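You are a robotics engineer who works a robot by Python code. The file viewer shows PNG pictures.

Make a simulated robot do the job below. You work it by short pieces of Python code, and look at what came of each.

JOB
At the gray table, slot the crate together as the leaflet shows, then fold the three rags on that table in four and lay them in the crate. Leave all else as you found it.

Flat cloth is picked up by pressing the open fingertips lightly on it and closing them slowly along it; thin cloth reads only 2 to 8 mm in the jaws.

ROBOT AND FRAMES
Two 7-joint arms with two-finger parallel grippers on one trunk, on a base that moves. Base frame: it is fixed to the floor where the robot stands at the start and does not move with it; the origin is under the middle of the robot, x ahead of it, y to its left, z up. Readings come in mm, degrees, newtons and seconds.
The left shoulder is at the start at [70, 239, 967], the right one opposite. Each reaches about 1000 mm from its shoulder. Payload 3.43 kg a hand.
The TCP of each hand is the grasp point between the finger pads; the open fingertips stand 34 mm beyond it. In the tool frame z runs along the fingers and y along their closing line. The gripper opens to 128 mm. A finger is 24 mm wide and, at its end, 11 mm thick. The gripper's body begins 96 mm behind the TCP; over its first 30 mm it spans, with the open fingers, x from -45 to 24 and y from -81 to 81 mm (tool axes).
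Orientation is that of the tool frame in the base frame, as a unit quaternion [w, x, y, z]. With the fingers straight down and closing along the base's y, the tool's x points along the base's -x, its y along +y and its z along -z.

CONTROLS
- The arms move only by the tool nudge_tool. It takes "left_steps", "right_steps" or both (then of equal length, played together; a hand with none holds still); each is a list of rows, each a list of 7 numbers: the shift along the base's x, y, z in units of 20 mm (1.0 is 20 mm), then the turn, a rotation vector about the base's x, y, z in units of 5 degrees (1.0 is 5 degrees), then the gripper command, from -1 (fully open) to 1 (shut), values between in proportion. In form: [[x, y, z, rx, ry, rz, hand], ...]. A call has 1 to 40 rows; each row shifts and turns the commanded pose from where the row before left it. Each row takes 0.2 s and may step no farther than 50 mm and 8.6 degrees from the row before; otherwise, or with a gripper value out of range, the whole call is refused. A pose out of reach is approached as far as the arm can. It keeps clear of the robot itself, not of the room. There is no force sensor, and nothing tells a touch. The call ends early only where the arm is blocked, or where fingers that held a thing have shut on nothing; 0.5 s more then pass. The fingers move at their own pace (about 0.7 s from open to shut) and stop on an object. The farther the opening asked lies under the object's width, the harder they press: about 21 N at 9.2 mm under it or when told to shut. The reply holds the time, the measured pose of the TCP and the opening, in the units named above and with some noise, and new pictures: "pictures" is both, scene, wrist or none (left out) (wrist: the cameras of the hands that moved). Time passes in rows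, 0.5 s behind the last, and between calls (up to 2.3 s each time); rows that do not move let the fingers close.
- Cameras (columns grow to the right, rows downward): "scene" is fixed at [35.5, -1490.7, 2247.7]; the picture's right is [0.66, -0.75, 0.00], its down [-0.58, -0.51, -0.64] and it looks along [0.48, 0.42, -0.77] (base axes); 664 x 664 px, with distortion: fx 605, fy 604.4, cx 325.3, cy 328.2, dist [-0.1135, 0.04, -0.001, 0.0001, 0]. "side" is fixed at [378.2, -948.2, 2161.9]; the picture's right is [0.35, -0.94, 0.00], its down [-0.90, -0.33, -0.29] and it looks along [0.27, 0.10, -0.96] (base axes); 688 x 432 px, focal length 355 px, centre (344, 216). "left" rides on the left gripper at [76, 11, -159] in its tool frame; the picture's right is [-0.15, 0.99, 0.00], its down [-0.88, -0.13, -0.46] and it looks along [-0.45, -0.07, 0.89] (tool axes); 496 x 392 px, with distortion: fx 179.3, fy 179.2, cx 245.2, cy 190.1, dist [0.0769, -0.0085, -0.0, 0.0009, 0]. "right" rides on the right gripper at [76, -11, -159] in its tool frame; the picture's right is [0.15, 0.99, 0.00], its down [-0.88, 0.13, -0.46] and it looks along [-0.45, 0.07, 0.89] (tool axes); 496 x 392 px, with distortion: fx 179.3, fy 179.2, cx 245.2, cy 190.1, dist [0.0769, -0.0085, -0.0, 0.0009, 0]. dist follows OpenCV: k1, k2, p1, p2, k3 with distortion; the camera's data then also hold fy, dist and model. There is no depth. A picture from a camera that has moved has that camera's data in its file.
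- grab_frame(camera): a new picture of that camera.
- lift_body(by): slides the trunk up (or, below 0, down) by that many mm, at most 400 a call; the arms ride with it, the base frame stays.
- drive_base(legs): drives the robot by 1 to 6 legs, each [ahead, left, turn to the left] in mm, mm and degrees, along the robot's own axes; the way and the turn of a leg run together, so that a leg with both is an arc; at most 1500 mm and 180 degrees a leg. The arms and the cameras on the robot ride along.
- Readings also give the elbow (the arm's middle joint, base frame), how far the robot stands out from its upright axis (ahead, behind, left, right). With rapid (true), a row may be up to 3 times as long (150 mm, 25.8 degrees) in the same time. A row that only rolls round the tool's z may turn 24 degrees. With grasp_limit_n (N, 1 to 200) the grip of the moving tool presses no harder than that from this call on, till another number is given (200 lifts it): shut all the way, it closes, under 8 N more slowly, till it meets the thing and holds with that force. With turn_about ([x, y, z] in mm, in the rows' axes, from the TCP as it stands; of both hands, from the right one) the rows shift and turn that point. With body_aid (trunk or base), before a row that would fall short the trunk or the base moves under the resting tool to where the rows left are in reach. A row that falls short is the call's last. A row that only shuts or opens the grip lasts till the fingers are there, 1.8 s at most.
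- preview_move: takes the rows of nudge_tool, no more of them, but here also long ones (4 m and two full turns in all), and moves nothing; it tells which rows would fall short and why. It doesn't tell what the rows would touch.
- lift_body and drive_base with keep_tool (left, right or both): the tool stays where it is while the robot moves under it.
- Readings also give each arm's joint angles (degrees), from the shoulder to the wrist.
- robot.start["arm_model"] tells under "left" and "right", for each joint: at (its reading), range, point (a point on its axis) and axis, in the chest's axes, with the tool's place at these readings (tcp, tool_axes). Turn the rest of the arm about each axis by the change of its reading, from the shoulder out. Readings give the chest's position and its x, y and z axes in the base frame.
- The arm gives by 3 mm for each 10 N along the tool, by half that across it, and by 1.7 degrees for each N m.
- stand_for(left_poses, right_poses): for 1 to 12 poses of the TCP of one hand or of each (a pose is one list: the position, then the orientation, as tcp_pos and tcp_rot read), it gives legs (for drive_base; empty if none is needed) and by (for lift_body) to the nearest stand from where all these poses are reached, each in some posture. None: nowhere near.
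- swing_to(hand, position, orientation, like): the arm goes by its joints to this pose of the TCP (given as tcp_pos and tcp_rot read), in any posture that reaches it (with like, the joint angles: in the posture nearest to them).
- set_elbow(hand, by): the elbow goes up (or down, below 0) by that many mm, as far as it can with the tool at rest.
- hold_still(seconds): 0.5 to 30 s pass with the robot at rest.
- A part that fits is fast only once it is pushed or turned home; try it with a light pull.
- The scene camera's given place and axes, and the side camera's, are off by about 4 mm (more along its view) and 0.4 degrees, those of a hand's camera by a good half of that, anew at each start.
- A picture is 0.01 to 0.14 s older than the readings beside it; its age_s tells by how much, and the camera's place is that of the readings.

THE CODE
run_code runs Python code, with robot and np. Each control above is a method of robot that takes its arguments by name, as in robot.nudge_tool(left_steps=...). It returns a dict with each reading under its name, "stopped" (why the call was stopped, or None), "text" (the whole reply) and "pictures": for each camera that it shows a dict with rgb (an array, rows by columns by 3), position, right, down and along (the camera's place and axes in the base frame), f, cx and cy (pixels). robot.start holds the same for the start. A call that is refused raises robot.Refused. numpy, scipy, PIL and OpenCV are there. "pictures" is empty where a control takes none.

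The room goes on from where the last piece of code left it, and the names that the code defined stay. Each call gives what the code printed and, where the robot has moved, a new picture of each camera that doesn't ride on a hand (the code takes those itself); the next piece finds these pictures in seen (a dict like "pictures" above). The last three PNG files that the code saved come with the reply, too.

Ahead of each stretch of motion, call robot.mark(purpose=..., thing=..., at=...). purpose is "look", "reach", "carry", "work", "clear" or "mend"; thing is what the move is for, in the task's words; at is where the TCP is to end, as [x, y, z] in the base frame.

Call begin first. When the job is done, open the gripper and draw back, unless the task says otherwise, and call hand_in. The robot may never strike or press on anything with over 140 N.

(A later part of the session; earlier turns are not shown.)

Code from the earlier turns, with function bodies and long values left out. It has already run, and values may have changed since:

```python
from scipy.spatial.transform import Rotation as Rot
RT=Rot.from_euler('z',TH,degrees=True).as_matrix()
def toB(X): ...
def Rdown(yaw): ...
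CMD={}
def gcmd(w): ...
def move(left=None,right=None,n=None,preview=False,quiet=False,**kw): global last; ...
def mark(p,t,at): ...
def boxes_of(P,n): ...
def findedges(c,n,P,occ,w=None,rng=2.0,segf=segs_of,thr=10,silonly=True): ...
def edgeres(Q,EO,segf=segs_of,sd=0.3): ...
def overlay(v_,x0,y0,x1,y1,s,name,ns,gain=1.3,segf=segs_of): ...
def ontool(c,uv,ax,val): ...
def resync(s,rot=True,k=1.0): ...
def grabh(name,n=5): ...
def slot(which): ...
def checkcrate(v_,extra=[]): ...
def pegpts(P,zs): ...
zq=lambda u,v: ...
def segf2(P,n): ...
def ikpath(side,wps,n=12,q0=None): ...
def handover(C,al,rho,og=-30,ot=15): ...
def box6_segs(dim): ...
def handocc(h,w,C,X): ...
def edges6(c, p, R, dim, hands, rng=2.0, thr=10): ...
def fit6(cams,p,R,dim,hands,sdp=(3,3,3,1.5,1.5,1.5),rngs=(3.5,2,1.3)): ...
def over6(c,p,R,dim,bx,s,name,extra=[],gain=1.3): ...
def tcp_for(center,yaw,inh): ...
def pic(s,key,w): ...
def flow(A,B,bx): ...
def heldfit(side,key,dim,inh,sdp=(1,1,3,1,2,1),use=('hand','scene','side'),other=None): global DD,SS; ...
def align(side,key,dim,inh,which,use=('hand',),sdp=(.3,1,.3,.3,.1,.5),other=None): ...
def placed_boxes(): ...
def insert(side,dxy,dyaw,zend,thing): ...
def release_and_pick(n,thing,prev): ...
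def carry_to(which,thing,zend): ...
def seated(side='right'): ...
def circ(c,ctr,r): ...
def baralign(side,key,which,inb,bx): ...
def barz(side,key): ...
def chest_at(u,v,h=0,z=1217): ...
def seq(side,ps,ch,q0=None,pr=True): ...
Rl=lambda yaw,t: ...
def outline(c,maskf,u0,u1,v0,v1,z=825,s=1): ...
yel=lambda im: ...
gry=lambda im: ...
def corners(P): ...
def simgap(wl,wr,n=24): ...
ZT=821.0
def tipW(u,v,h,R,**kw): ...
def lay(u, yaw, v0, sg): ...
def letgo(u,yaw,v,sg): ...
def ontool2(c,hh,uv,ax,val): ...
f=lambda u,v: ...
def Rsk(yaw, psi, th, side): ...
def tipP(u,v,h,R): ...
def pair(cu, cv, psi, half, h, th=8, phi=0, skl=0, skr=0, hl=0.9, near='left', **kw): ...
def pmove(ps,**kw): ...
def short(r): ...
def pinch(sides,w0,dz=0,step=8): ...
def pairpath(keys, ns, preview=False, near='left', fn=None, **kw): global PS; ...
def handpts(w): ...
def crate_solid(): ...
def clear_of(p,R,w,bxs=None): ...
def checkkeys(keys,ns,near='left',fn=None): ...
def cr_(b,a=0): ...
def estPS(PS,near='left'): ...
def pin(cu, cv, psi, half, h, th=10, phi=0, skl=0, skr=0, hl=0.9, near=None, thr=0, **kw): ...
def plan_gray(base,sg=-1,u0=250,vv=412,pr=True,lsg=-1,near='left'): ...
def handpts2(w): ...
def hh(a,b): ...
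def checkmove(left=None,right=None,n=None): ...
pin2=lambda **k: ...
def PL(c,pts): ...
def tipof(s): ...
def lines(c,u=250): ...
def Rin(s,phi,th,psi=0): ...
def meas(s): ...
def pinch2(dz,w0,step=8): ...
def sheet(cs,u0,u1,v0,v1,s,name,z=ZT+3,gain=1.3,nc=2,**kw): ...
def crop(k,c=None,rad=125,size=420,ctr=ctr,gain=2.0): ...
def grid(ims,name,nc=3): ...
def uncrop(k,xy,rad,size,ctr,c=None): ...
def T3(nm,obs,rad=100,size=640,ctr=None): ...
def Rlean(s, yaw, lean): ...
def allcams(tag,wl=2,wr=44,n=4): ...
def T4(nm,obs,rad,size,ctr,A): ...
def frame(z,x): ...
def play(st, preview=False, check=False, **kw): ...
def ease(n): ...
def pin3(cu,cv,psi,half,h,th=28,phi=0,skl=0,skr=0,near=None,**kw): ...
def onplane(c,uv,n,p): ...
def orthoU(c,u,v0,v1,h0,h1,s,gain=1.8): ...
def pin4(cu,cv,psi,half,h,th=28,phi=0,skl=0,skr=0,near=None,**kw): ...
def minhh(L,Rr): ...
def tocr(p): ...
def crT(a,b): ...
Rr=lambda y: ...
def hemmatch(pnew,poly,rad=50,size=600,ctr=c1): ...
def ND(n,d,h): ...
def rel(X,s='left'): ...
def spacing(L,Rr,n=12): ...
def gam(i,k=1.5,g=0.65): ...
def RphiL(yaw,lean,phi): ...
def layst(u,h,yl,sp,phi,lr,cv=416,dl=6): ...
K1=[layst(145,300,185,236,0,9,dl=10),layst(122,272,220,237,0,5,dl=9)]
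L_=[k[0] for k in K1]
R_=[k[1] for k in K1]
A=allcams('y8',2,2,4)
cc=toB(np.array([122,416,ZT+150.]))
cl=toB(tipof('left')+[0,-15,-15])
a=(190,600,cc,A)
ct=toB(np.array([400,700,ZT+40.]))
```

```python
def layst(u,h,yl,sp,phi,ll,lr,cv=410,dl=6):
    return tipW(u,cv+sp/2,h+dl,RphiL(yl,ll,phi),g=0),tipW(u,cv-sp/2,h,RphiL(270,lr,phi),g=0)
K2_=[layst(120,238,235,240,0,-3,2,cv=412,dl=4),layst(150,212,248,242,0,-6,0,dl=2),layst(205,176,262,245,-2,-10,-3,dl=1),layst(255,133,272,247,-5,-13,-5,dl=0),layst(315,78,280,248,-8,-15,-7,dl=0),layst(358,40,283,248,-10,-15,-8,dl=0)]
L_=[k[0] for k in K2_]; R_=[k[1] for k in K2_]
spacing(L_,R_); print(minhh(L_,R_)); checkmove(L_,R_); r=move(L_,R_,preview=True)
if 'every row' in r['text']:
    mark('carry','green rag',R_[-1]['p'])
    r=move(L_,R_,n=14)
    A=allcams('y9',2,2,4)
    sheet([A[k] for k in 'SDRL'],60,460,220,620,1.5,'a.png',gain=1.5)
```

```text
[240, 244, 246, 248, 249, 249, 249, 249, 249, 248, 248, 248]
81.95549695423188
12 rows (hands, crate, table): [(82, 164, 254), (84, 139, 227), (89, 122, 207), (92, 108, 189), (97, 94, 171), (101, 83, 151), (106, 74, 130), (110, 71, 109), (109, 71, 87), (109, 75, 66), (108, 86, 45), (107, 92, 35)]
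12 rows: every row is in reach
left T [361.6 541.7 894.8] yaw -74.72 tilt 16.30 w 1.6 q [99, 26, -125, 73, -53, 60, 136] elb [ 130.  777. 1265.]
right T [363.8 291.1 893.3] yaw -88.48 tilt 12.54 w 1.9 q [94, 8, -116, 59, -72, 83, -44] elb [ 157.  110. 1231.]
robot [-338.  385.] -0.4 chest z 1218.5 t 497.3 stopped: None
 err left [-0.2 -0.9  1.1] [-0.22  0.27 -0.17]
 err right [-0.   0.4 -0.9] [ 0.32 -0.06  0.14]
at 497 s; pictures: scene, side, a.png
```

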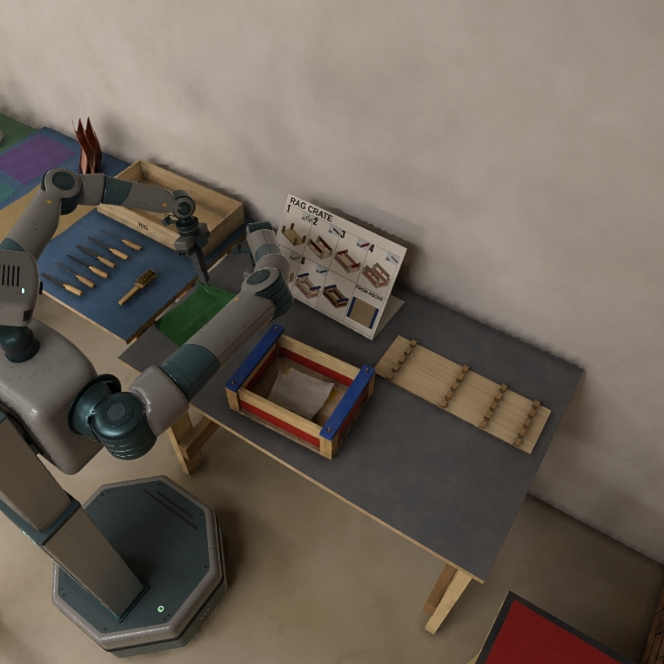

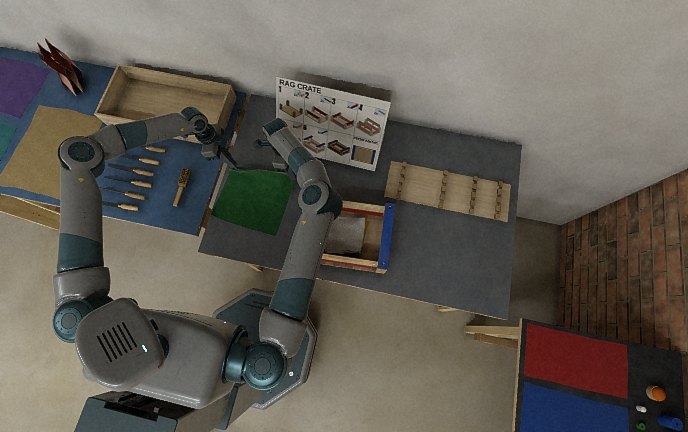

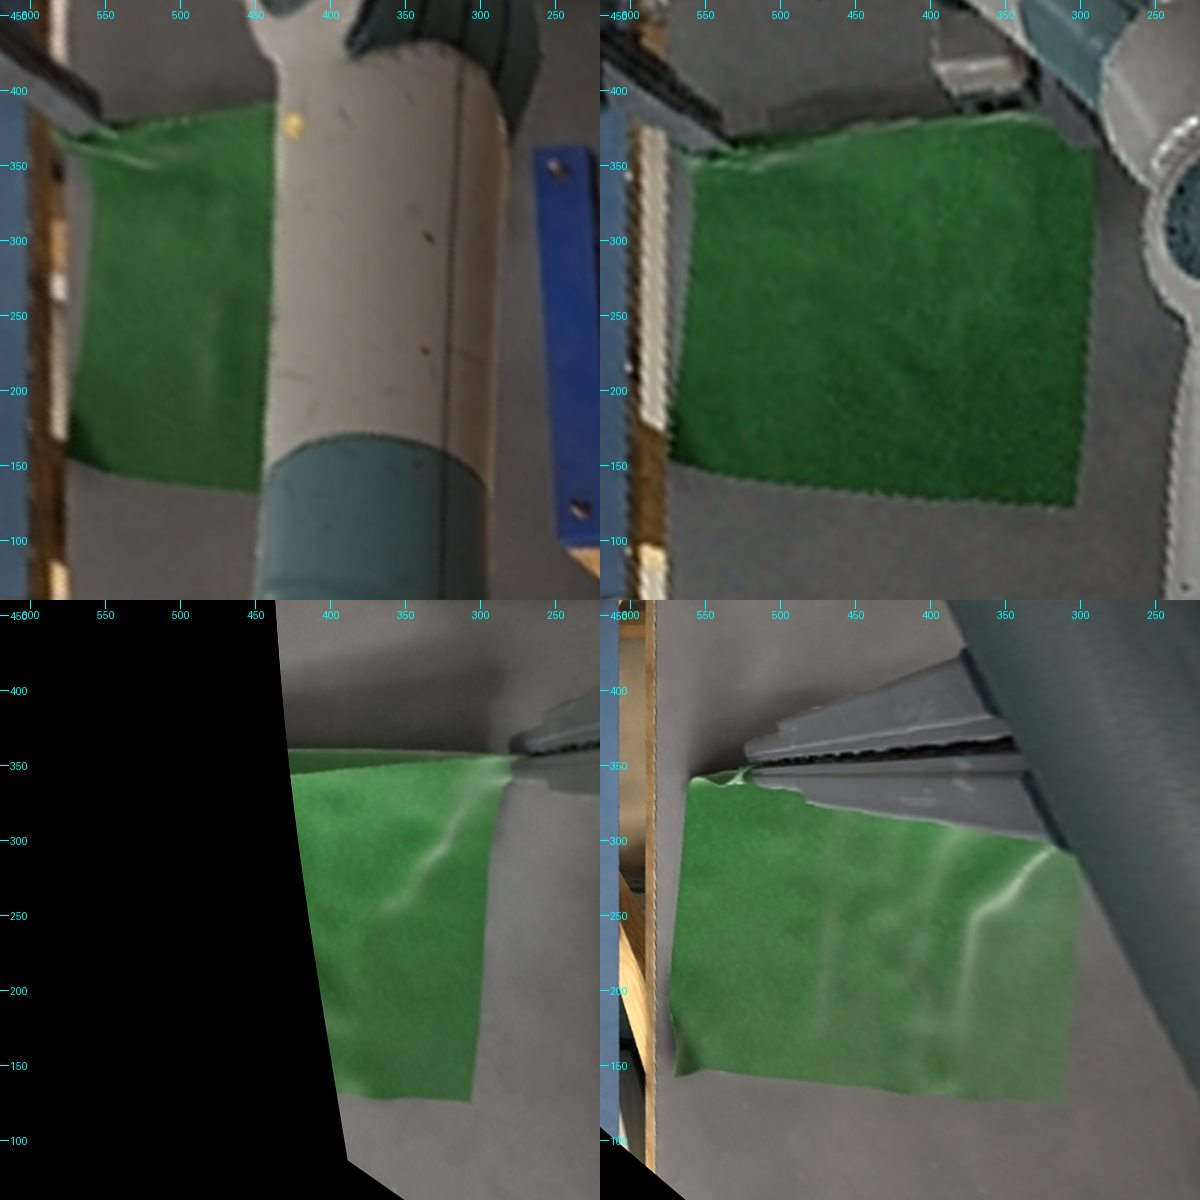

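```python
L_=[tipW(390,531,26,RphiL(284,-15,-11),g=0,sp=18),tipW(416,527,13,RphiL(284,-15,-12),g=0,sp=14)]
R_=[tipW(382,282,26,RphiL(270,-8,-11),g=0,sp=14),tipW(401,277,13,RphiL(270,-8,-12),g=0,sp=10)]
spacing(L_,R_,4); checkmove(L_,R_); r=move(L_,R_,preview=True)
if 'every row' in r['text']:
    mark('carry','green rag',R_[-1]['p'])
    r=move(L_,R_,n=5)
    A=allcams('x0',2,2,4)
    sheet([A[k] for k in 'SDRL'],80,480,220,620,1.5,'a.png',gain=1.5)
```

```text
[248, 249, 250, 250]
6 rows (hands, crate, table): [(107, 95, 32), (107, 101, 26), (108, 104, 20), (108, 106, 15), (108, 108, 10), (108, 110, 8)]
6 rows: every row is in reach
left T [421.9 534.7 866.6] yaw -73.39 tilt 17.06 w 1.6 q [91, 16, -121, 47, -49, 70, 126] elb [ 153.  710. 1209.]
right T [410.4 282.9 865.4] yaw -88.33 tilt 14.15 w 1.9 q [87, -1, -115, 32, -71, 88, -60] elb [ 155.  176. 1180.]
robot [-338.  385.] -0.4 chest z 1218.6 t 499.0 stopped: None
 err left [ 1.1 -0.8  0. ] [-0.3   0.2  -0.22]
 err right [ 2.4  1.1 -1.5] [ 0.27 -0.1   0.01]
at 499 s; pictures: scene, side, a.png
```

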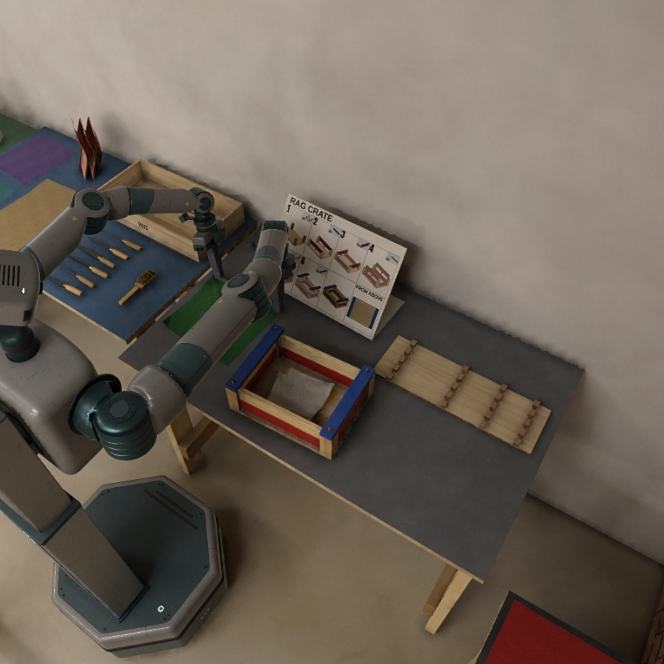

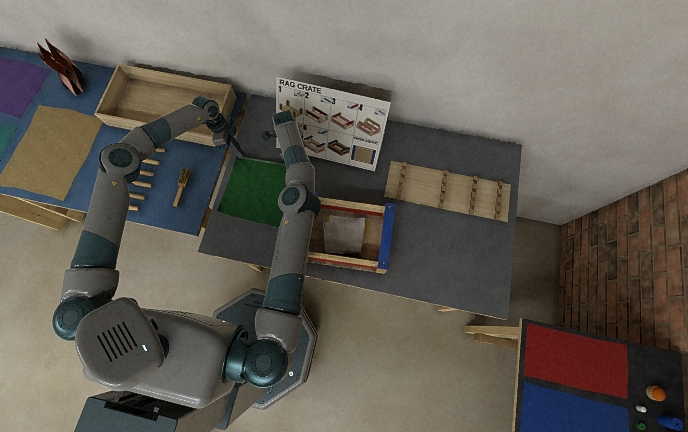

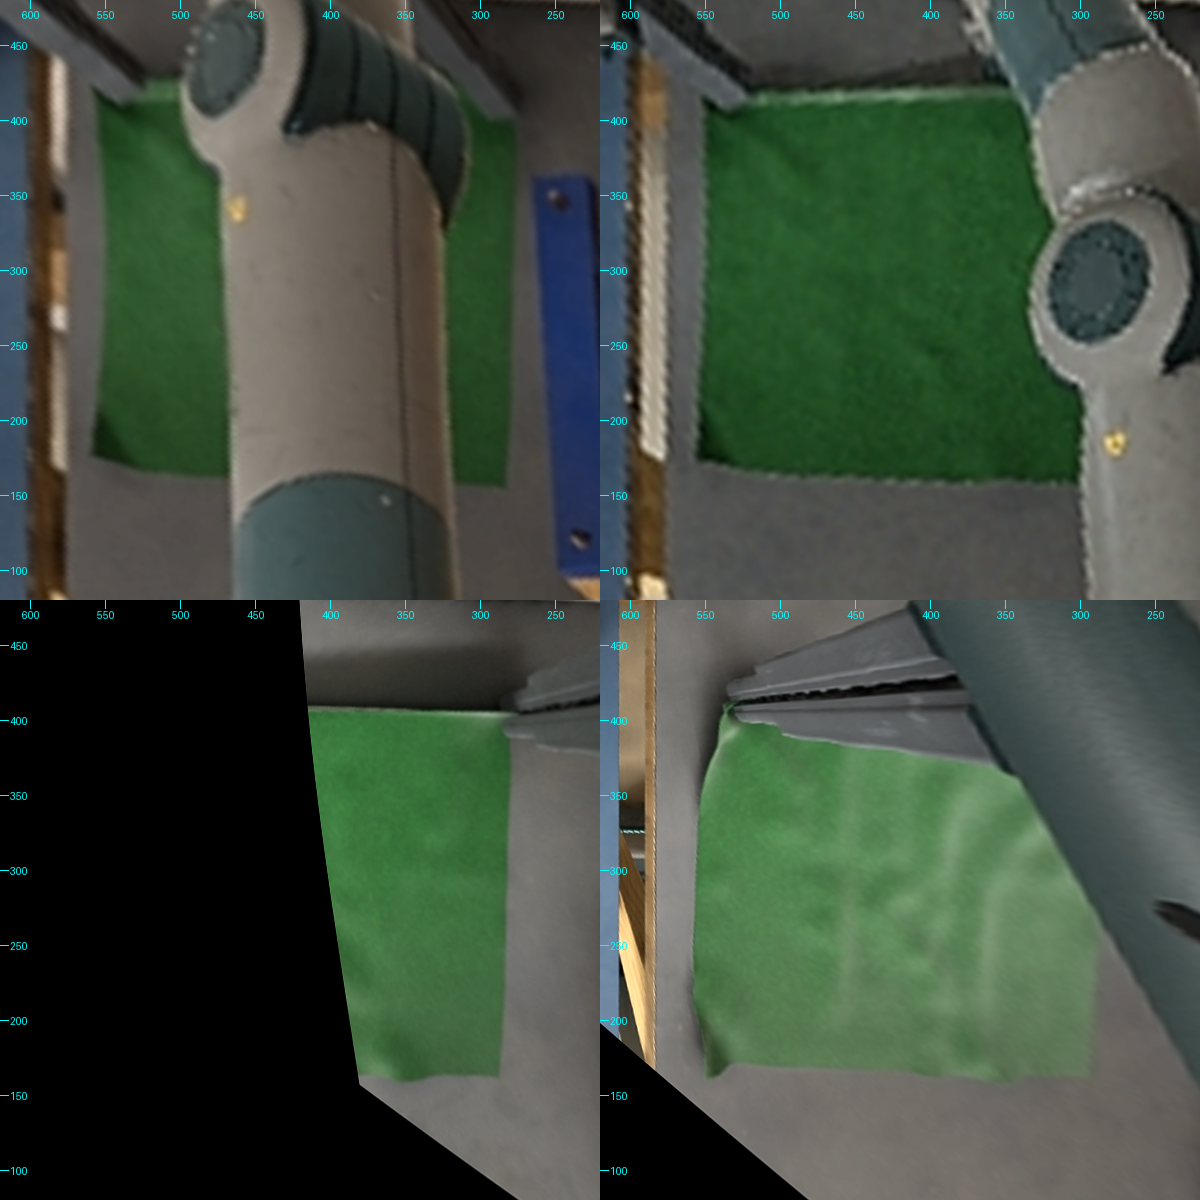

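```python
def pin5(cu,cv,psi,half,h,th=0,phi=0,skl=0,skr=0,hl=0.8,near=None,**kw):
    d=np.array([-np.sin(np.radians(psi)),np.cos(np.radians(psi)),0]); out={}
    for s,sg in(('left',1),('right',-1)):
        R=Rot.from_rotvec(RT@d*np.radians(-phi)).as_matrix()@Rdown(270+psi)
        q=np.array([cu,cv,0])+d*half*sg
        out[s]=tipW(q[0],q[1],h+(hl+skl if s=='left' else skr),R,**kw)
    return out
end=pin5(297,414,-2.2,112,48,g=52)
L_=[tipW(420,527,14,RphiL(284,-15,-11),g=20,sp=4,blend=2),tipW(438,528,20,RphiL(281,-11,-7),g=22,sp=12,blend=6),tipW(446,528,48,RphiL(277,-6,-3),g=24,sp=22,blend=15),tipW(375,527,72,RphiL(271,-1,0),g=44),end['left']]
R_=[tipW(405,277,14,RphiL(270,-8,-11),g=20,sp=4,blend=2),tipW(422,277,20,RphiL(270,-6,-6),g=22,sp=12,blend=6),tipW(430,279,48,RphiL(270,-3,-1),g=24,sp=22,blend=15),tipW(365,292,72,RphiL(269,0,0),g=44),end['right']]
print(minhh(L_,R_)); checkmove(L_,R_); r=move(L_,R_,preview=True)
if 'every row' in r['text']:
    mark('clear','green rag',R_[-1]['p'])
    r=move(L_,R_)
    A=allcams('x1',52,52,4)
    sheet([A[k] for k in 'SDRL'],100,500,220,620,1.5,'a.png',gain=1.5)
```

```text
72.00027777724189
9 rows (hands, crate, table): [(108, 110, 8), (108, 111, 10), (108, 112, 16), (105, 115, 36), (97, 108, 54), (89, 90, 66), (81, 81, 64), (75, 87, 53), (72, 87, 48)]
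9 rows: every row is in reach
left T [301.7 525.7 904.2] yaw -92.04 tilt 0.26 w 50.5 q [107, 23, -129, 93, -74, 58, 148] elb [ 126.  764. 1314.]
right T [293.5 302.2 902.1] yaw -92.04 tilt 0.23 w 50.8 q [100, 18, -118, 91, -80, 65, -21] elb [ 139.   31. 1278.]
robot [-338.  385.] -0.4 chest z 1217.8 t 501.9 stopped: None
 err left [ 0.4 -0.2  0.4] [-0.23  0.1   0.16]
 err right [ 0.8  0.1 -0.9] [0.18 0.15 0.16]
at 502 s; pictures: scene, side, a.png
```

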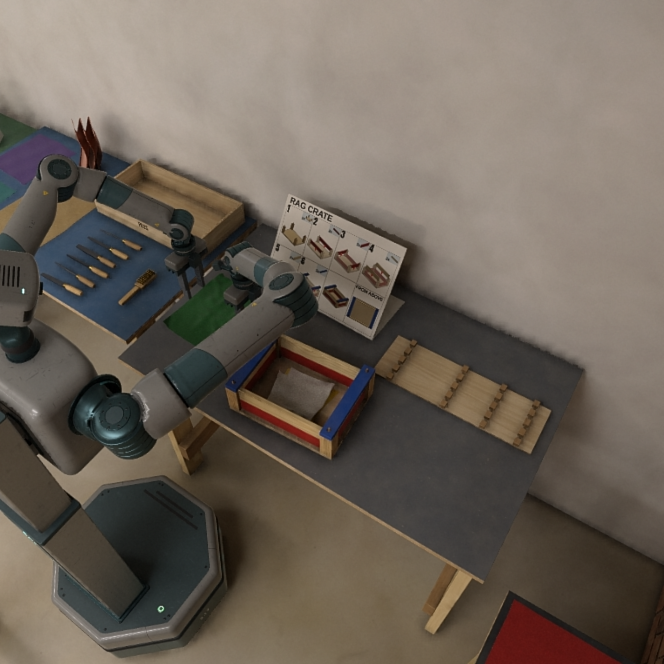

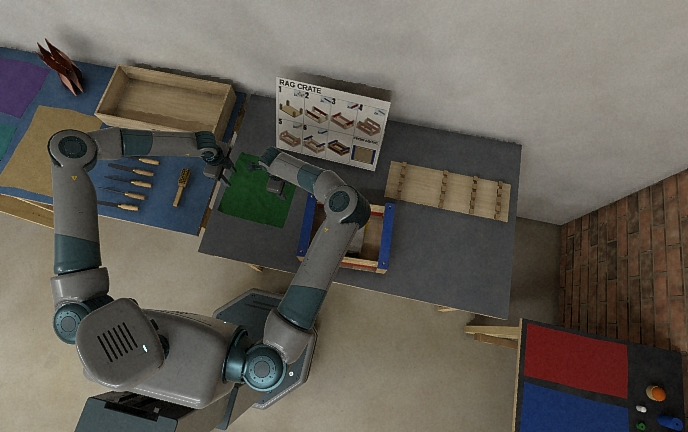

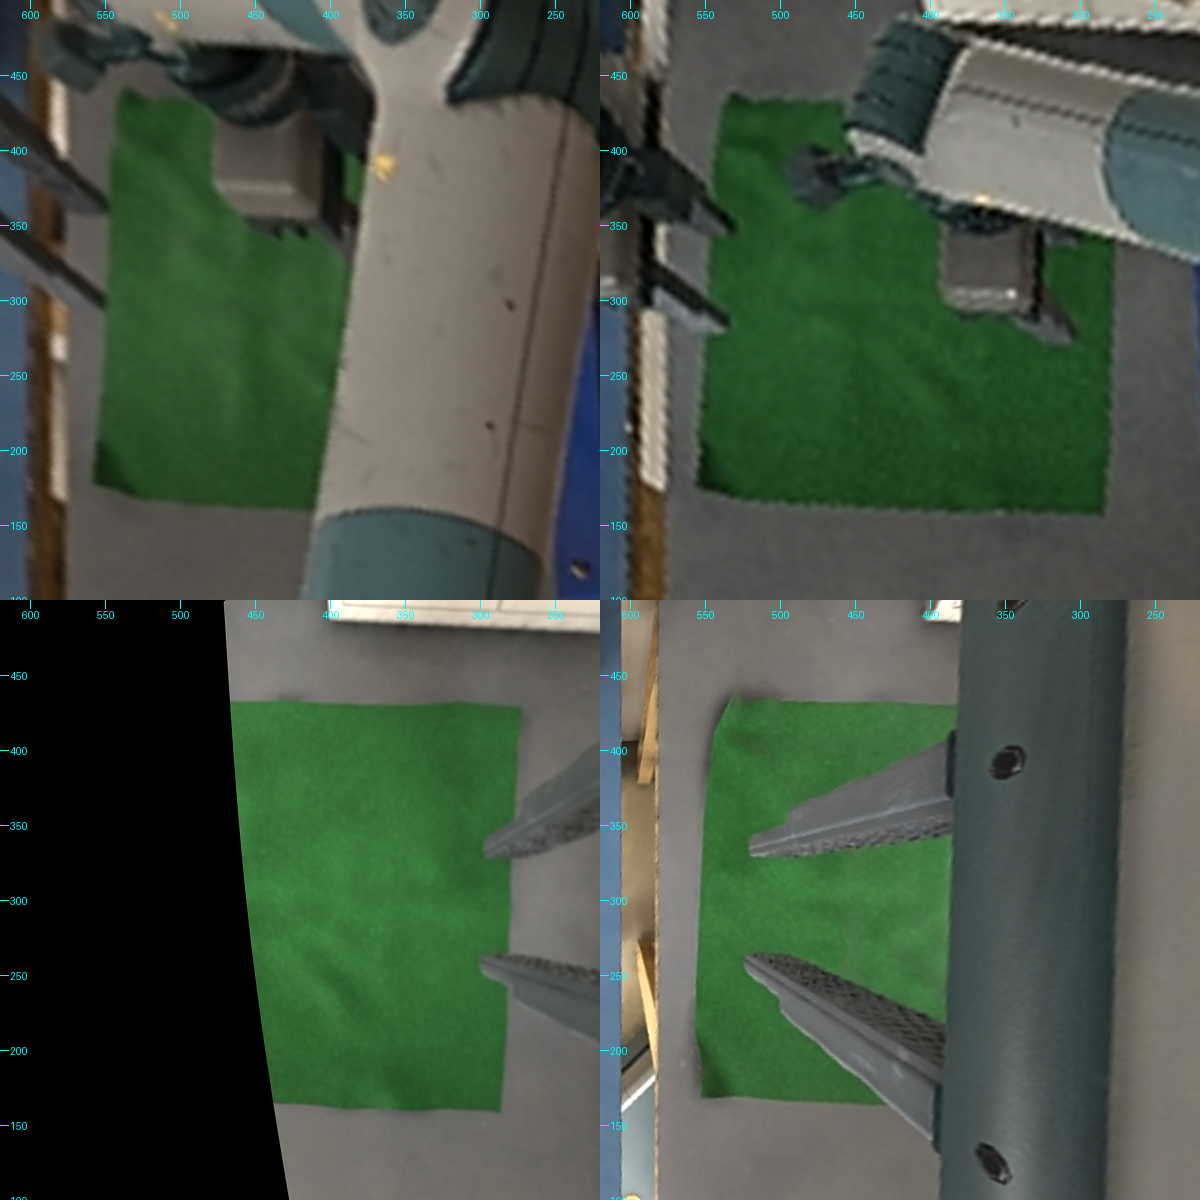

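```python
print([j['range'] for j in robot.start['arm_model']['left']['joints']] if 'joints' in robot.start['arm_model']['left'] else robot.start['arm_model']['left'].keys())
cu,cv,psi=297.5,415,-2.1
def F1(d,h,phi,half=111,**k): return pin5(cu+d*np.cos(np.radians(psi)),cv+d*np.sin(np.radians(psi)),psi,half,h,phi=phi,**k)
ks=[F1(0,2,0),F1(0,80,0),F1(2,146,0),F1(-12,112,6),F1(-76,58,20),F1(-140,10,30),F1(-172,31,30)]
r=pmove(ks,preview=True)
for st in((-338,385,-0.4),(-390,385,0)):
    print(st)
    for s in('left','right'): seq(s,[(str(i),k[s]['p'],k[s]['R']) for i,k in enumerate(ks)],chest_at(*st))
```

```text
dict_keys(['at', 'range', 'point', 'axis', 'slides', 'tcp', 'tool_axes'])
11 rows: left hand would fall short: row 11 (row 11: joint 4, 7 at its end (1 is at the shoulder); short by 8.0 mm and 0.0 degrees; the last pose is in reach with the trunk moved by 50.0 mm; with body_aid the robot looks for a place from which the rows are in reach)
(-338, 385, -0.4)
   left 0 [102, 21, -130, 90, -76, 55, 149] err 0.0 [ 138.  755. 1281.]
   left 1 [109, 23, -128, 93, -72, 61, 147] err 0.0 [ 124.  767. 1328.]
   left 2 [114, 24, -125, 93, -67, 66, 145] err 0.0 [ 110.  773. 1363.]
   left 3 [114, 25, -128, 102, -78, 58, 156] err 0.0 [ 107.  784. 1360.]
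   left 4 [72, 38, -82, 125, -123, 93, 172] err 0.0 [  75.  864. 1111.]
   left 5 [49, 38, -74, 139, -150, 103, 172] err 0.0 [ 10. 865. 991.]
   left 6 [46, 37, -70, 144, -150, 111, 172] err 4.7 [  5. 854. 974.]
   right 0 [96, 18, -120, 88, -82, 62, -21] err 0.0 [ 146.   42. 1247.]
   right 1 [103, 19, -117, 91, -77, 67, -22] err 0.0 [ 137.   31. 1295.]
   right 2 [108, 20, -114, 91, -73, 72, -24] err 0.0 [ 127.   26. 1331.]
   right 3 [107, 21, -117, 100, -83, 66, -13] err 0.0 [ 126.   17. 1325.]
   right 4 [100, 23, -118, 122, -115, 70, 18] err 0.0 [ 131.    5. 1278.]
   right 5 [90, 19, -122, 134, -138, 85, 38] err 0.0 [ 144.   33. 1205.]
   right 6 [91, 17, -120, 140, -136, 90, 42] err 0.0 [ 148.   45. 1211.]
(-390, 385, 0)
   left 0 [98, 18, -128, 77, -72, 59, 139] err 0.0 [  94.  735. 1260.]
   left 1 [105, 20, -125, 80, -69, 64, 139] err 0.0 [  83.  745. 1307.]
   left 2 [110, 20, -123, 80, -65, 70, 137] err 0.0 [  72.  749. 1342.]
   left 3 [110, 22, -126, 90, -74, 60, 147] err 0.0 [  67.  766. 1341.]
   left 4 [87, 36, -100, 115, -117, 77, 172] err 0.0 [  44.  853. 1194.]
   left 5 [58, 39, -79, 130, -146, 95, 172] err 0.0 [ -17.  870. 1033.]
   left 6 [54, 38, -74, 137, -146, 102, 172] err 0.0 [ -27.  867. 1015.]
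   right 0 [94, 15, -118, 76, -79, 65, -31] err 0.0 [ 101.   63. 1232.]
   right 1 [100, 17, -116, 79, -75, 70, -31] err 0.0 [  94.   53. 1280.]
   right 2 [105, 17, -114, 79, -71, 75, -32] err 0.0 [  87.   50. 1316.]
   right 3 [105, 19, -116, 89, -80, 67, -22] err 0.0 [  84.   34. 1311.]
   right 4 [100, 23, -117, 113, -112, 67, 9] err 0.0 [  82.    7. 1275.]
   right 5 [91, 21, -120, 127, -136, 79, 30] err 0.0 [  89.   17. 1211.]
   right 6 [92, 21, -119, 133, -135, 84, 34] err 0.0 [  91.   23. 1220.]
at 502 s; pictures: scene, side
```

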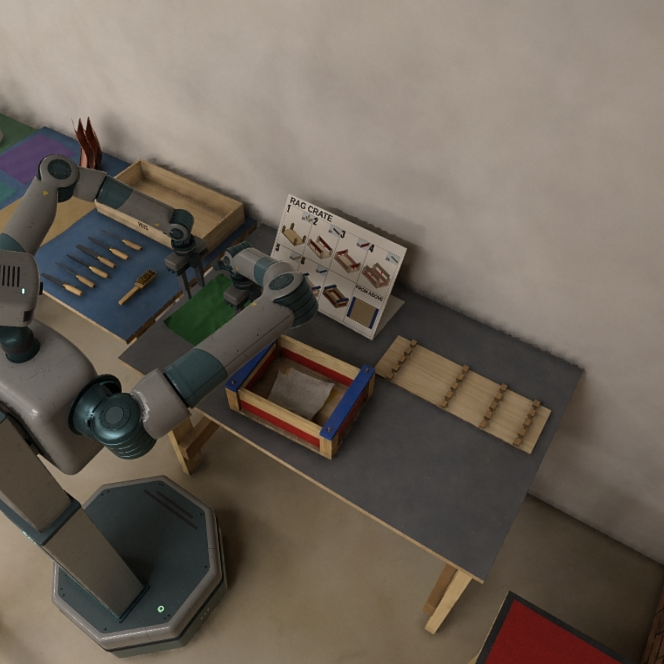

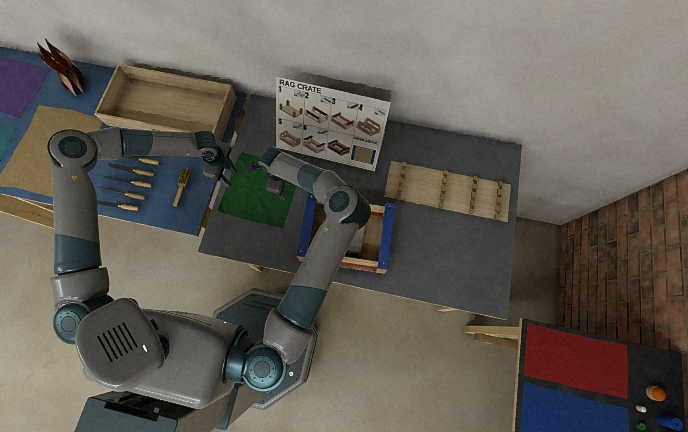

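```python
ks=[F1(0,2,0),F1(0,80,0),F1(-10,146,0),F1(-50,160,0),F1(-92,148,0),F1(-80,112,-6),F1(-16,58,-18),F1(48,10,-27),F1(80,31,-24)]
r=pmove(ks,preview=True)
Q={}
for s in('left','right'): Q[s]=seq(s,[(str(i),k[s]['p'],k[s]['R']) for i,k in enumerate(ks)],chest_at(-338,385,-0.4))
for near in('right',):
    k2=[pair(275,415,-2,31.5,60,th=12,near=near),pair(275,415,-2,31.5,1,th=12,near=near),pair(240,400,0,31.5,280,th=12,near=near)]
    Q2={}
    for s in('left','right'): Q2[s]=seq(s,[('f2 '+str(i),k[s]['p'],k[s]['R']) for i,k in enumerate(k2)],chest_at(-338,385,-0.4),q0=Q[s])
    for sg,bv in((1,60),(1,110),(-1,10),(-1,60)):
        print('crate',sg,bv)
        k3=[pair(*crT(0,sg*b),3.56,31.5,h,th=12,phi=sg*ph,near=near) for b,h,ph in((50,280,-5),(68,144,-27),(-14,116,-22),(-62,45,-9),(-62,220,0))]
        for s in('left','right'): seq(s,[(str(i),k[s]['p'],k[s]['R']) for i,k in enumerate(k3)],chest_at(-338,bv,0),q0=Q2[s])
```

```text
14 rows: left hand would fall short: row 14 (row 14: the arm is stretched; short by 13.0 mm and 1.0 degrees; the last pose is in reach with the trunk moved by -50.0 mm; with body_aid the robot looks for a place from which the rows are in reach)
right hand would fall short: row 13, 14 (row 13: the arm is stretched; short by 4.0 mm and 0.0 degrees; the last pose is in reach with the trunk moved by -100.0 mm; with body_aid the robot looks for a place from which the rows are in reach)
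   left 0 [102, 21, -130, 90, -76, 55, 149] err 0.0 [ 138.  755. 1281.]
   left 1 [109, 23, -128, 93, -72, 61, 147] err 0.0 [ 124.  767. 1328.]
   left 2 [115, 25, -126, 95, -68, 65, 147] err 0.0 [ 106.  778. 1367.]
   left 3 [118, 27, -126, 104, -69, 64, 152] err 0.0 [  91.  793. 1387.]
   left 4 [119, 28, -127, 112, -72, 61, 159] err 0.0 [  84.  804. 1392.]
   left 5 [113, 26, -127, 104, -68, 64, 152] err 0.0 [ 105.  792. 1356.]
   left 6 [100, 19, -123, 75, -58, 77, 133] err 0.0 [ 145.  737. 1273.]
   left 7 [85, 2, -121, 26, -54, 98, 109] err 0.0 [ 160.  612. 1163.]
   left 8 [83, -4, -121, 10, -56, 101, 101] err 3.9 [ 154.  567. 1152.]
   right 0 [96, 18, -120, 88, -82, 62, -21] err 0.0 [ 146.   42. 1247.]
   right 1 [103, 19, -117, 91, -77, 67, -22] err 0.0 [ 137.   31. 1295.]
   right 2 [108, 21, -115, 94, -73, 72, -22] err 0.0 [ 124.   22. 1334.]
   right 3 [111, 22, -114, 102, -73, 71, -16] err 0.0 [ 115.   10. 1352.]
   right 4 [111, 23, -115, 110, -76, 69, -9] err 0.0 [ 111.    3. 1355.]
   right 5 [106, 22, -115, 102, -72, 70, -16] err 0.0 [ 125.   11. 1319.]
   right 6 [95, 15, -113, 73, -63, 81, -37] err 0.0 [ 150.   59. 1242.]
   right 7 [82, -3, -112, 23, -61, 99, -65] err 0.0 [ 152.  193. 1150.]
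   right 8 [83, -7, -112, 10, -63, 101, -71] err 5.5 [ 147.  230. 1153.]
   left f2 0 [93, 10, -108, 69, -71, 82, 54] err 0.0 [ 161.  670. 1230.]
   left f2 1 [88, 9, -110, 67, -73, 78, 52] err 0.0 [ 161.  662. 1194.]
   left f2 2 [110, 12, -101, 74, -59, 95, 61] err 0.0 [ 136.  678. 1358.]
   right f2 0 [94, 11, -106, 102, -102, 75, -84] err 0.0 [ 156.   94. 1237.]
   right f2 1 [89, 10, -109, 100, -107, 72, -84] err 0.0 [ 157.  101. 1199.]
   right f2 2 [111, 15, -92, 107, -82, 88, -89] err 0.0 [ 124.   63. 1369.]
crate 1 60
   left 0 [114, 14, -102, 88, -57, 93, 74] err 0.0 [ 122.  375. 1381.]
   left 1 [105, 2, -115, 83, -65, 97, 79] err 0.0 [ 150.  285. 1315.]
   left 2 [101, -6, -113, 73, -65, 95, 78] err 0.0 [ 150.  227. 1285.]
   left 3 [94, -5, -112, 73, -69, 82, 77] err 0.0 [ 156.  237. 1236.]
   left 4 [106, 3, -101, 80, -60, 86, 76] err 0.0 [ 146.  293. 1333.]
   right 0 [111, 18, -89, 119, -81, 84, -81] err 0.0 [ 120. -279. 1371.]
   right 1 [89, 29, -92, 130, -109, 64, -76] err 0.0 [ 121. -358. 1209.]
   right 2 [88, 39, -95, 132, -108, 65, -84] err 0.0 [  87. -419. 1207.]
   right 3 [86, 36, -103, 130, -115, 72, -84] err 0.0 [  95. -405. 1189.]
   right 4 [106, 31, -93, 128, -88, 87, -86] err 0.0 [ 102. -369. 1322.]
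crate 1 110
   left 0 [113, 8, -102, 83, -56, 93, 76] err 0.0 [ 129.  378. 1380.]
   left 1 [104, -5, -115, 76, -63, 98, 79] err 0.0 [ 147.  287. 1308.]
   left 2 [100, -13, -113, 63, -63, 96, 76] err 0.0 [ 138.  225. 1275.]
   left 3 [93, -12, -112, 64, -67, 83, 75] err 0.0 [ 145.  235. 1229.]
   left 4 [106, -4, -101, 72, -59, 87, 76] err 0.0 [ 142.  292. 1330.]
   right 0 [111, 25, -89, 124, -81, 84, -84] err 0.0 [ 106. -280. 1365.]
   right 1 [89, 37, -92, 133, -107, 63, -81] err 0.0 [  93. -359. 1209.]
   right 2 [88, 47, -95, 134, -106, 64, -91] err 0.0 [  50. -416. 1207.]
   right 3 [86, 44, -102, 132, -114, 71, -91] err 0.0 [  60. -403. 1187.]
   right 4 [106, 39, -93, 131, -88, 87, -91] err 0.0 [  74. -369. 1315.]
crate -1 10
   left 0 [111, 14, -99, 87, -56, 86, 74] err 0.0 [ 129.  323. 1365.]
   left 1 [94, 25, -98, 99, -67, 61, 67] err 0.0 [ 133.  403. 1240.]
   left 2 [94, 32, -101, 102, -69, 64, 64] err 0.0 [ 111.  453. 1238.]
   left 3 [93, 30, -109, 100, -75, 68, 68] err 0.0 [ 120.  436. 1228.]
   left 4 [109, 25, -104, 98, -62, 86, 72] err 0.0 [ 113.  405. 1341.]
   right 0 [114, 19, -92, 119, -79, 90, -85] err 0.0 [ 113. -333. 1386.]
   right 1 [106, 4, -109, 115, -88, 96, -78] err 0.0 [ 148. -226. 1325.]
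   right 2 [102, -4, -107, 107, -90, 93, -77] err 0.0 [ 150. -168. 1297.]
   right 3 [94, -3, -108, 107, -101, 83, -73] err 0.0 [ 158. -177. 1238.]
   right 4 [106, 6, -92, 113, -87, 86, -77] err 0.0 [ 145. -239. 1337.]
crate -1 60
   left 0 [111, 7, -98, 82, -56, 86, 75] err 0.0 [ 135.  326. 1365.]
   left 1 [94, 19, -98, 95, -67, 60, 70] err 0.0 [ 147.  409. 1241.]
   left 2 [94, 26, -101, 100, -69, 63, 68] err 0.0 [ 130.  462. 1239.]
   left 3 [93, 23, -109, 98, -74, 67, 71] err 0.0 [ 137.  443. 1230.]
   left 4 [109, 19, -104, 94, -61, 85, 74] err 0.0 [ 127.  412. 1343.]
   right 0 [114, 26, -92, 123, -79, 91, -88] err 0.0 [  97. -334. 1380.]
   right 1 [105, 11, -109, 121, -91, 97, -79] err 0.0 [ 146. -228. 1320.]
   right 2 [101, 3, -107, 114, -92, 95, -76] err 0.0 [ 155. -168. 1293.]
   right 3 [93, 4, -108, 114, -104, 84, -73] err 0.0 [ 161. -178. 1232.]
   right 4 [105, 13, -92, 119, -88, 87, -78] err 0.0 [ 141. -240. 1332.]
at 502 s; pictures: scene, side
```

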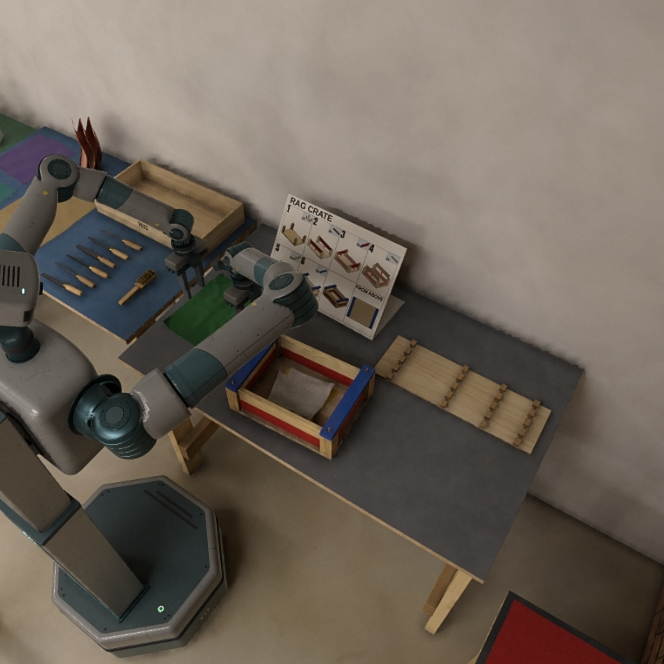

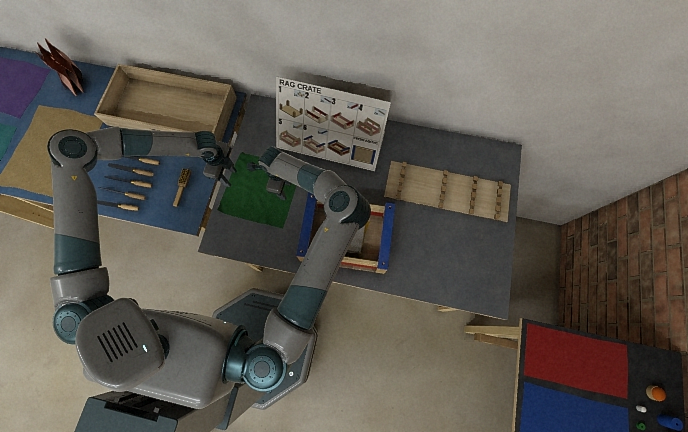

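```python
k=F1(0,3.2,0,g=52,sp=20)
mark('reach','green rag',k['right']['p'])
r=pmove([k],n=4)
for s in('left','right'): print(s,meas(s).round(2),(meas(s)-CMD[s]['p']).round(2))
A=allcams('x2',52,52,2)
sheet([A[k] for k in 'RL'],130,470,240,580,1.8,'a.png',gain=1.5,z=ZT+2)
```

```text
left T [301.8 524.7 860.4] yaw -92.04 tilt 0.26 w 50.5 q [101, 24, -127, 92, -79, 57, 150] elb [ 133.  764. 1275.]
right T [293.7 303.8 857.3] yaw -92.04 tilt 0.23 w 50.8 q [96, 17, -120, 89, -82, 62, -20] elb [ 144.   38. 1248.]
robot [-338.  385.] -0.4 chest z 1216.9 t 503.5 stopped: None
 err left [ 0.3 -1.2  1.4] [-0.23  0.1   0.06]
 err right [ 0.3 -0.3 -0.9] [0.18 0.15 0.06]
left [300.4  524.75 860.29] [-1.17 -1.18  1.29]
right [293.6  303.81 857.33] [ 0.17 -0.27 -0.87]
at 503 s; pictures: scene, side, a.png
```

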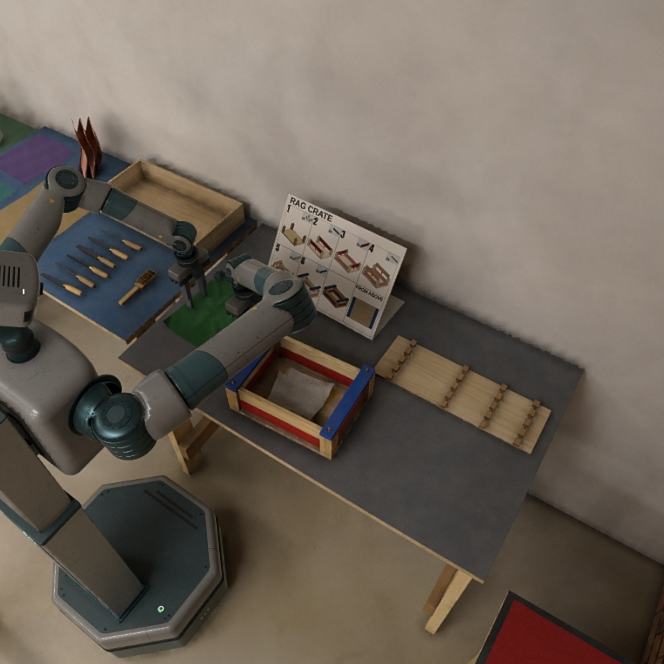

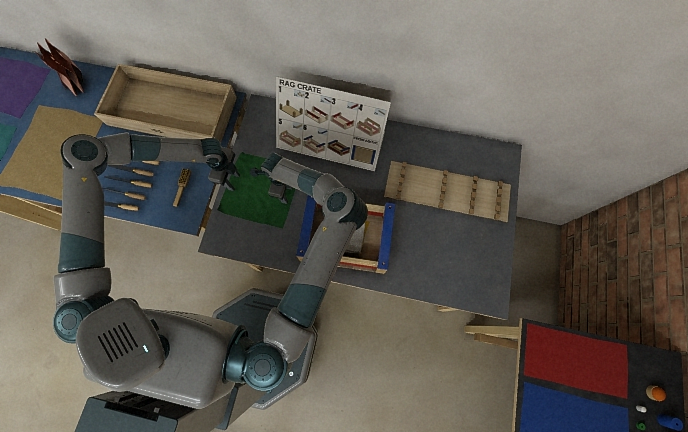

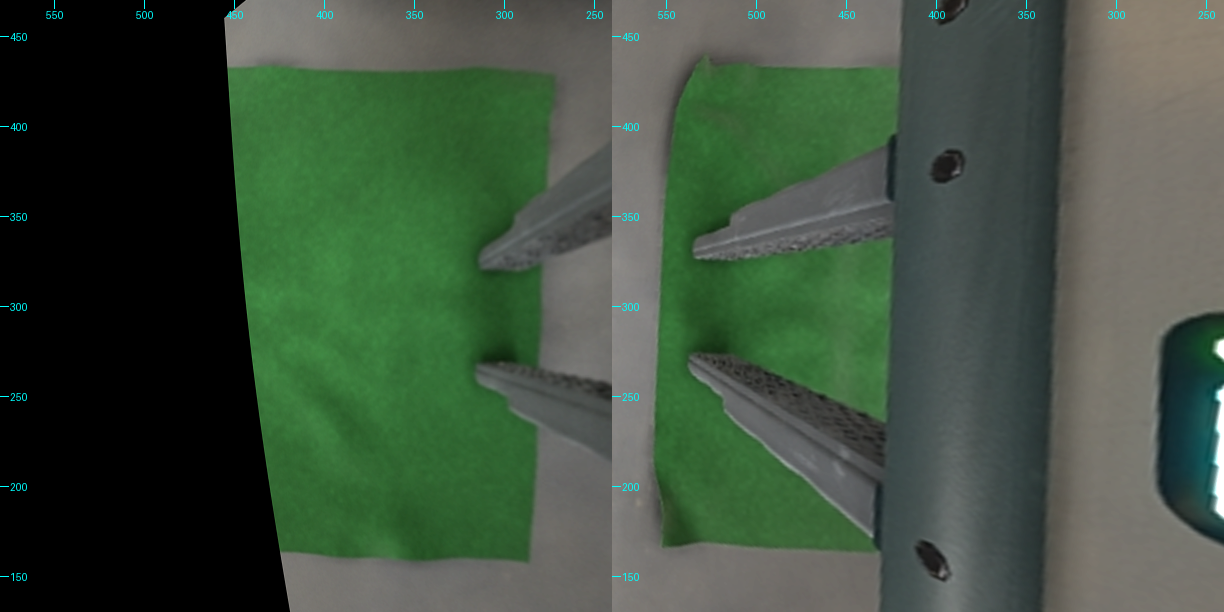

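```python
m0={s:meas(s)-CMD[s]['p'] for s in('left','right')}
dz={'left':-6.0,'right':-3.9}
r=robot.nudge_tool(**{s+'_steps':[[0,0,dz[s]/20,0,0,0,gcmd(52)]] for s in dz})
for s in dz: CMD[s]['p']=CMD[s]['p']+[0,0,dz[s]]
for s in dz: print(s,meas(s).round(2),'held up by',(meas(s)-CMD[s]['p']-m0[s]).round(2))
```

```text
left [300.42 524.2  855.45] held up by [ 0.02 -0.55  1.17]
right [293.99 303.46 854.58] held up by [ 0.39 -0.35  1.16]
at 504 s; pictures: scene, side
```

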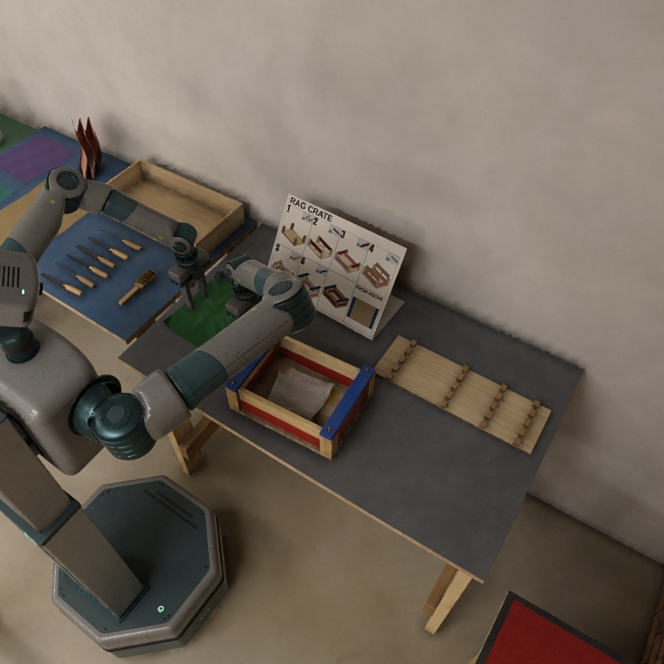

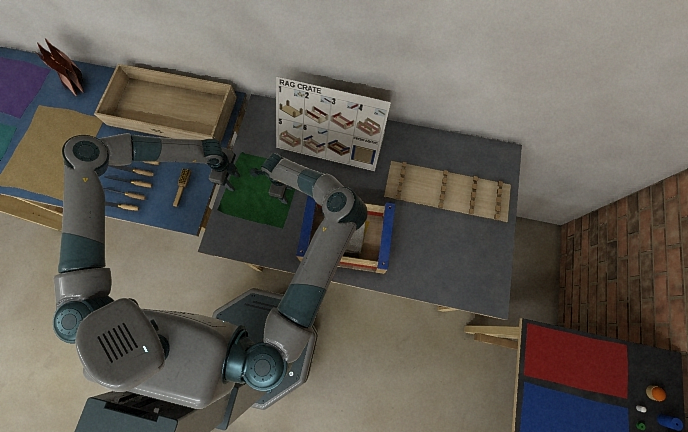

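```python
mark('work','green rag',CMD['right']['p'])
r=pinch2({'left':-0.15,'right':-0.15},52)
A=allcams('x3',3,3,3)
sheet([A[k] for k in 'SDRL'],130,470,240,580,1.7,'a.png',gain=1.5,z=ZT+2)
```

```text
left T [301.4 524.1 855.3] yaw -92.12 tilt 0.16 w 6.5 q [100, 23, -127, 91, -80, 57, 150] elb [ 135.  762. 1272.]
right T [294.3 304.3 854.6] yaw -92.04 tilt 0.16 w 2.2 q [96, 17, -120, 88, -83, 62, -20] elb [ 145.   40. 1246.]
robot [-338.  385.] -0.4 chest z 1216.9 t 505.8 stopped: None
 err left [-1.6 -2.2  2.4]
 err right [0.8 0.3 0.4]
at 506 s; pictures: scene, side, a.png
```

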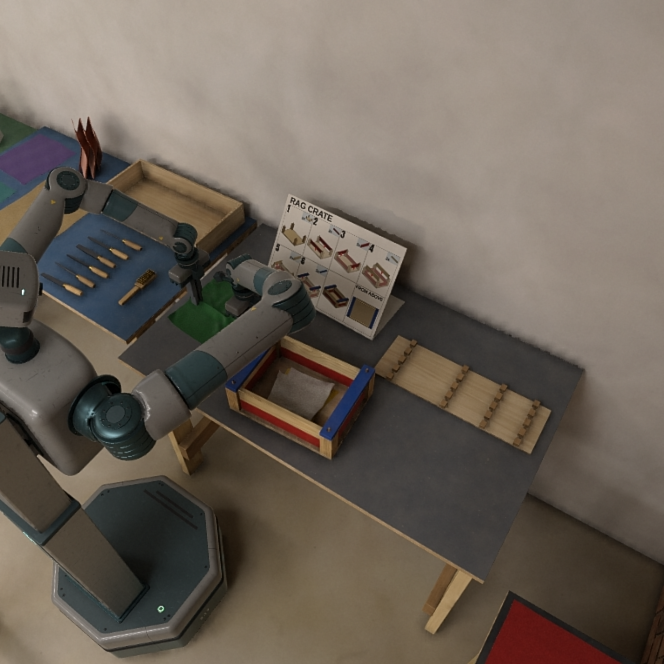

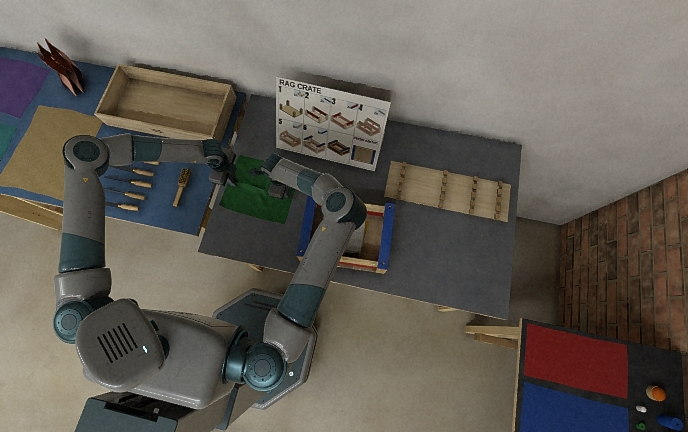

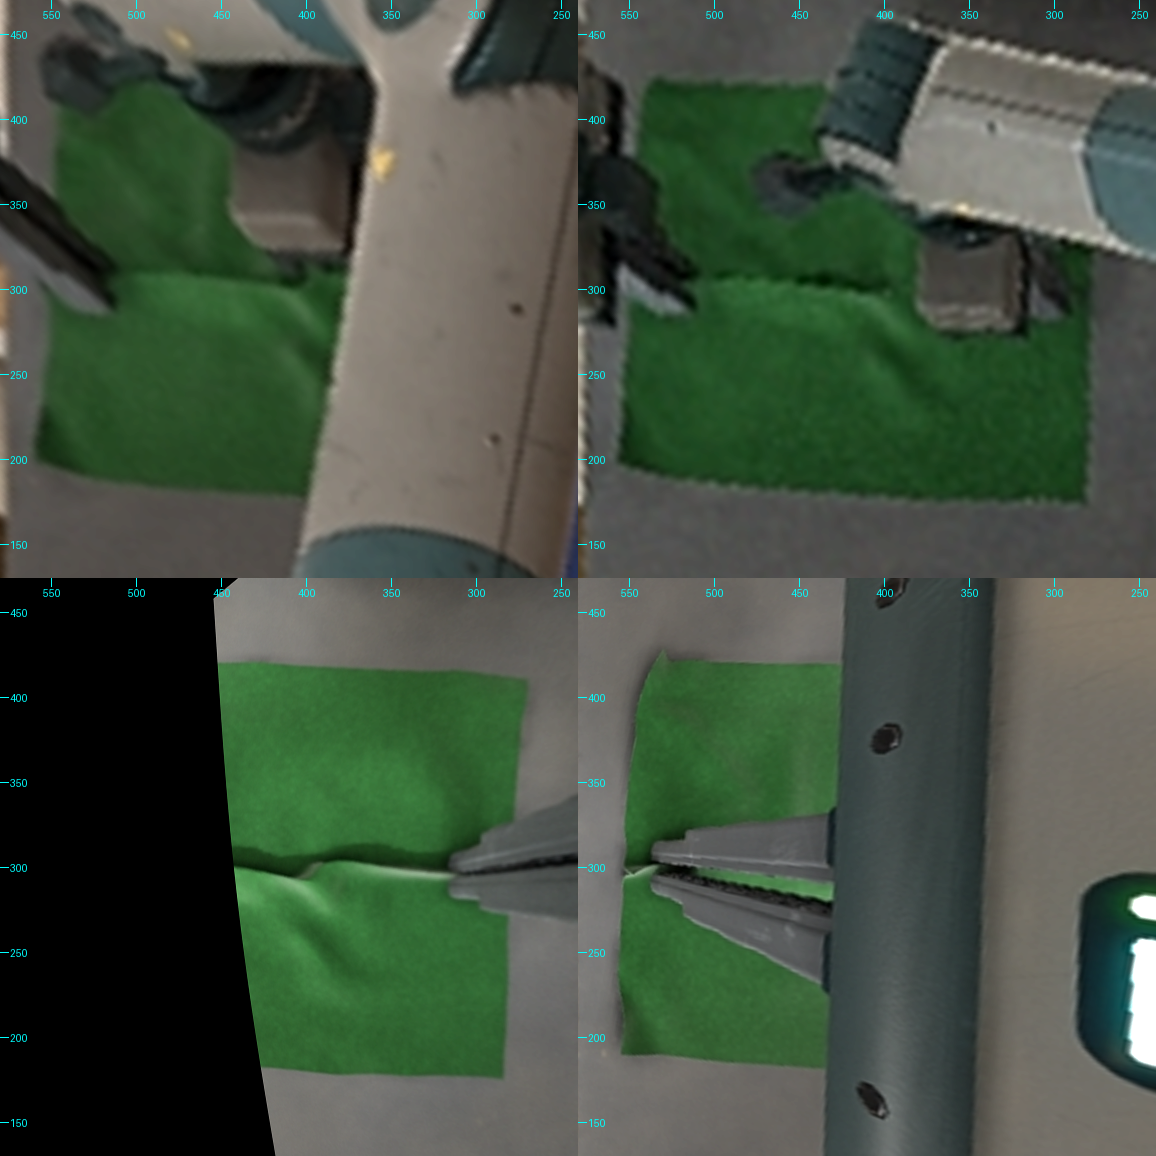

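```python
ks=[F1(0,25,0,g=0,sp=18),F1(0,85,0,half=111.5,g=0,sp=26),F1(-8,146,0,half=112,g=0,sp=26),F1(-60,160,-2,half=112,g=0,sp=26),F1(-132,152,-5,half=112,g=0,sp=26)]
r=pmove(ks,preview=True)
if 'every row' in r['text']:
    mark('work','green rag',ks[-1]['right']['p'])
    r=pmove(ks)
    A=allcams('x4',3,3,3)
    cc=toB(np.array([165,420,ZT+85.]))
    grid([gam(crop(k,A[k],170,600,cc,1.0),1.3) for k in 'LRSD'],'a.png',2)
```

```text
12 rows: every row is in reach
left T [ 173.   530.8 1009.1] yaw -92.11 tilt 5.12 w 1.9 q [118, 32, -122, 116, -70, 67, 161] elb [  78.  821. 1378.]
right T [ 164.8  307.7 1006. ] yaw -91.95 tilt 4.95 w 2.2 q [112, 23, -114, 113, -71, 69, -7] elb [ 109.   -4. 1358.]
robot [-338.  385.] -0.4 chest z 1218.4 t 508.7 stopped: None
 err left [ 0.3 -0.9  1.4] [-0.13  0.12 -0.01]
 err right [ 0.3 -0.1 -0.9] [ 0.02 -0.05  0.15]
at 510 s; pictures: scene, side, a.png
```

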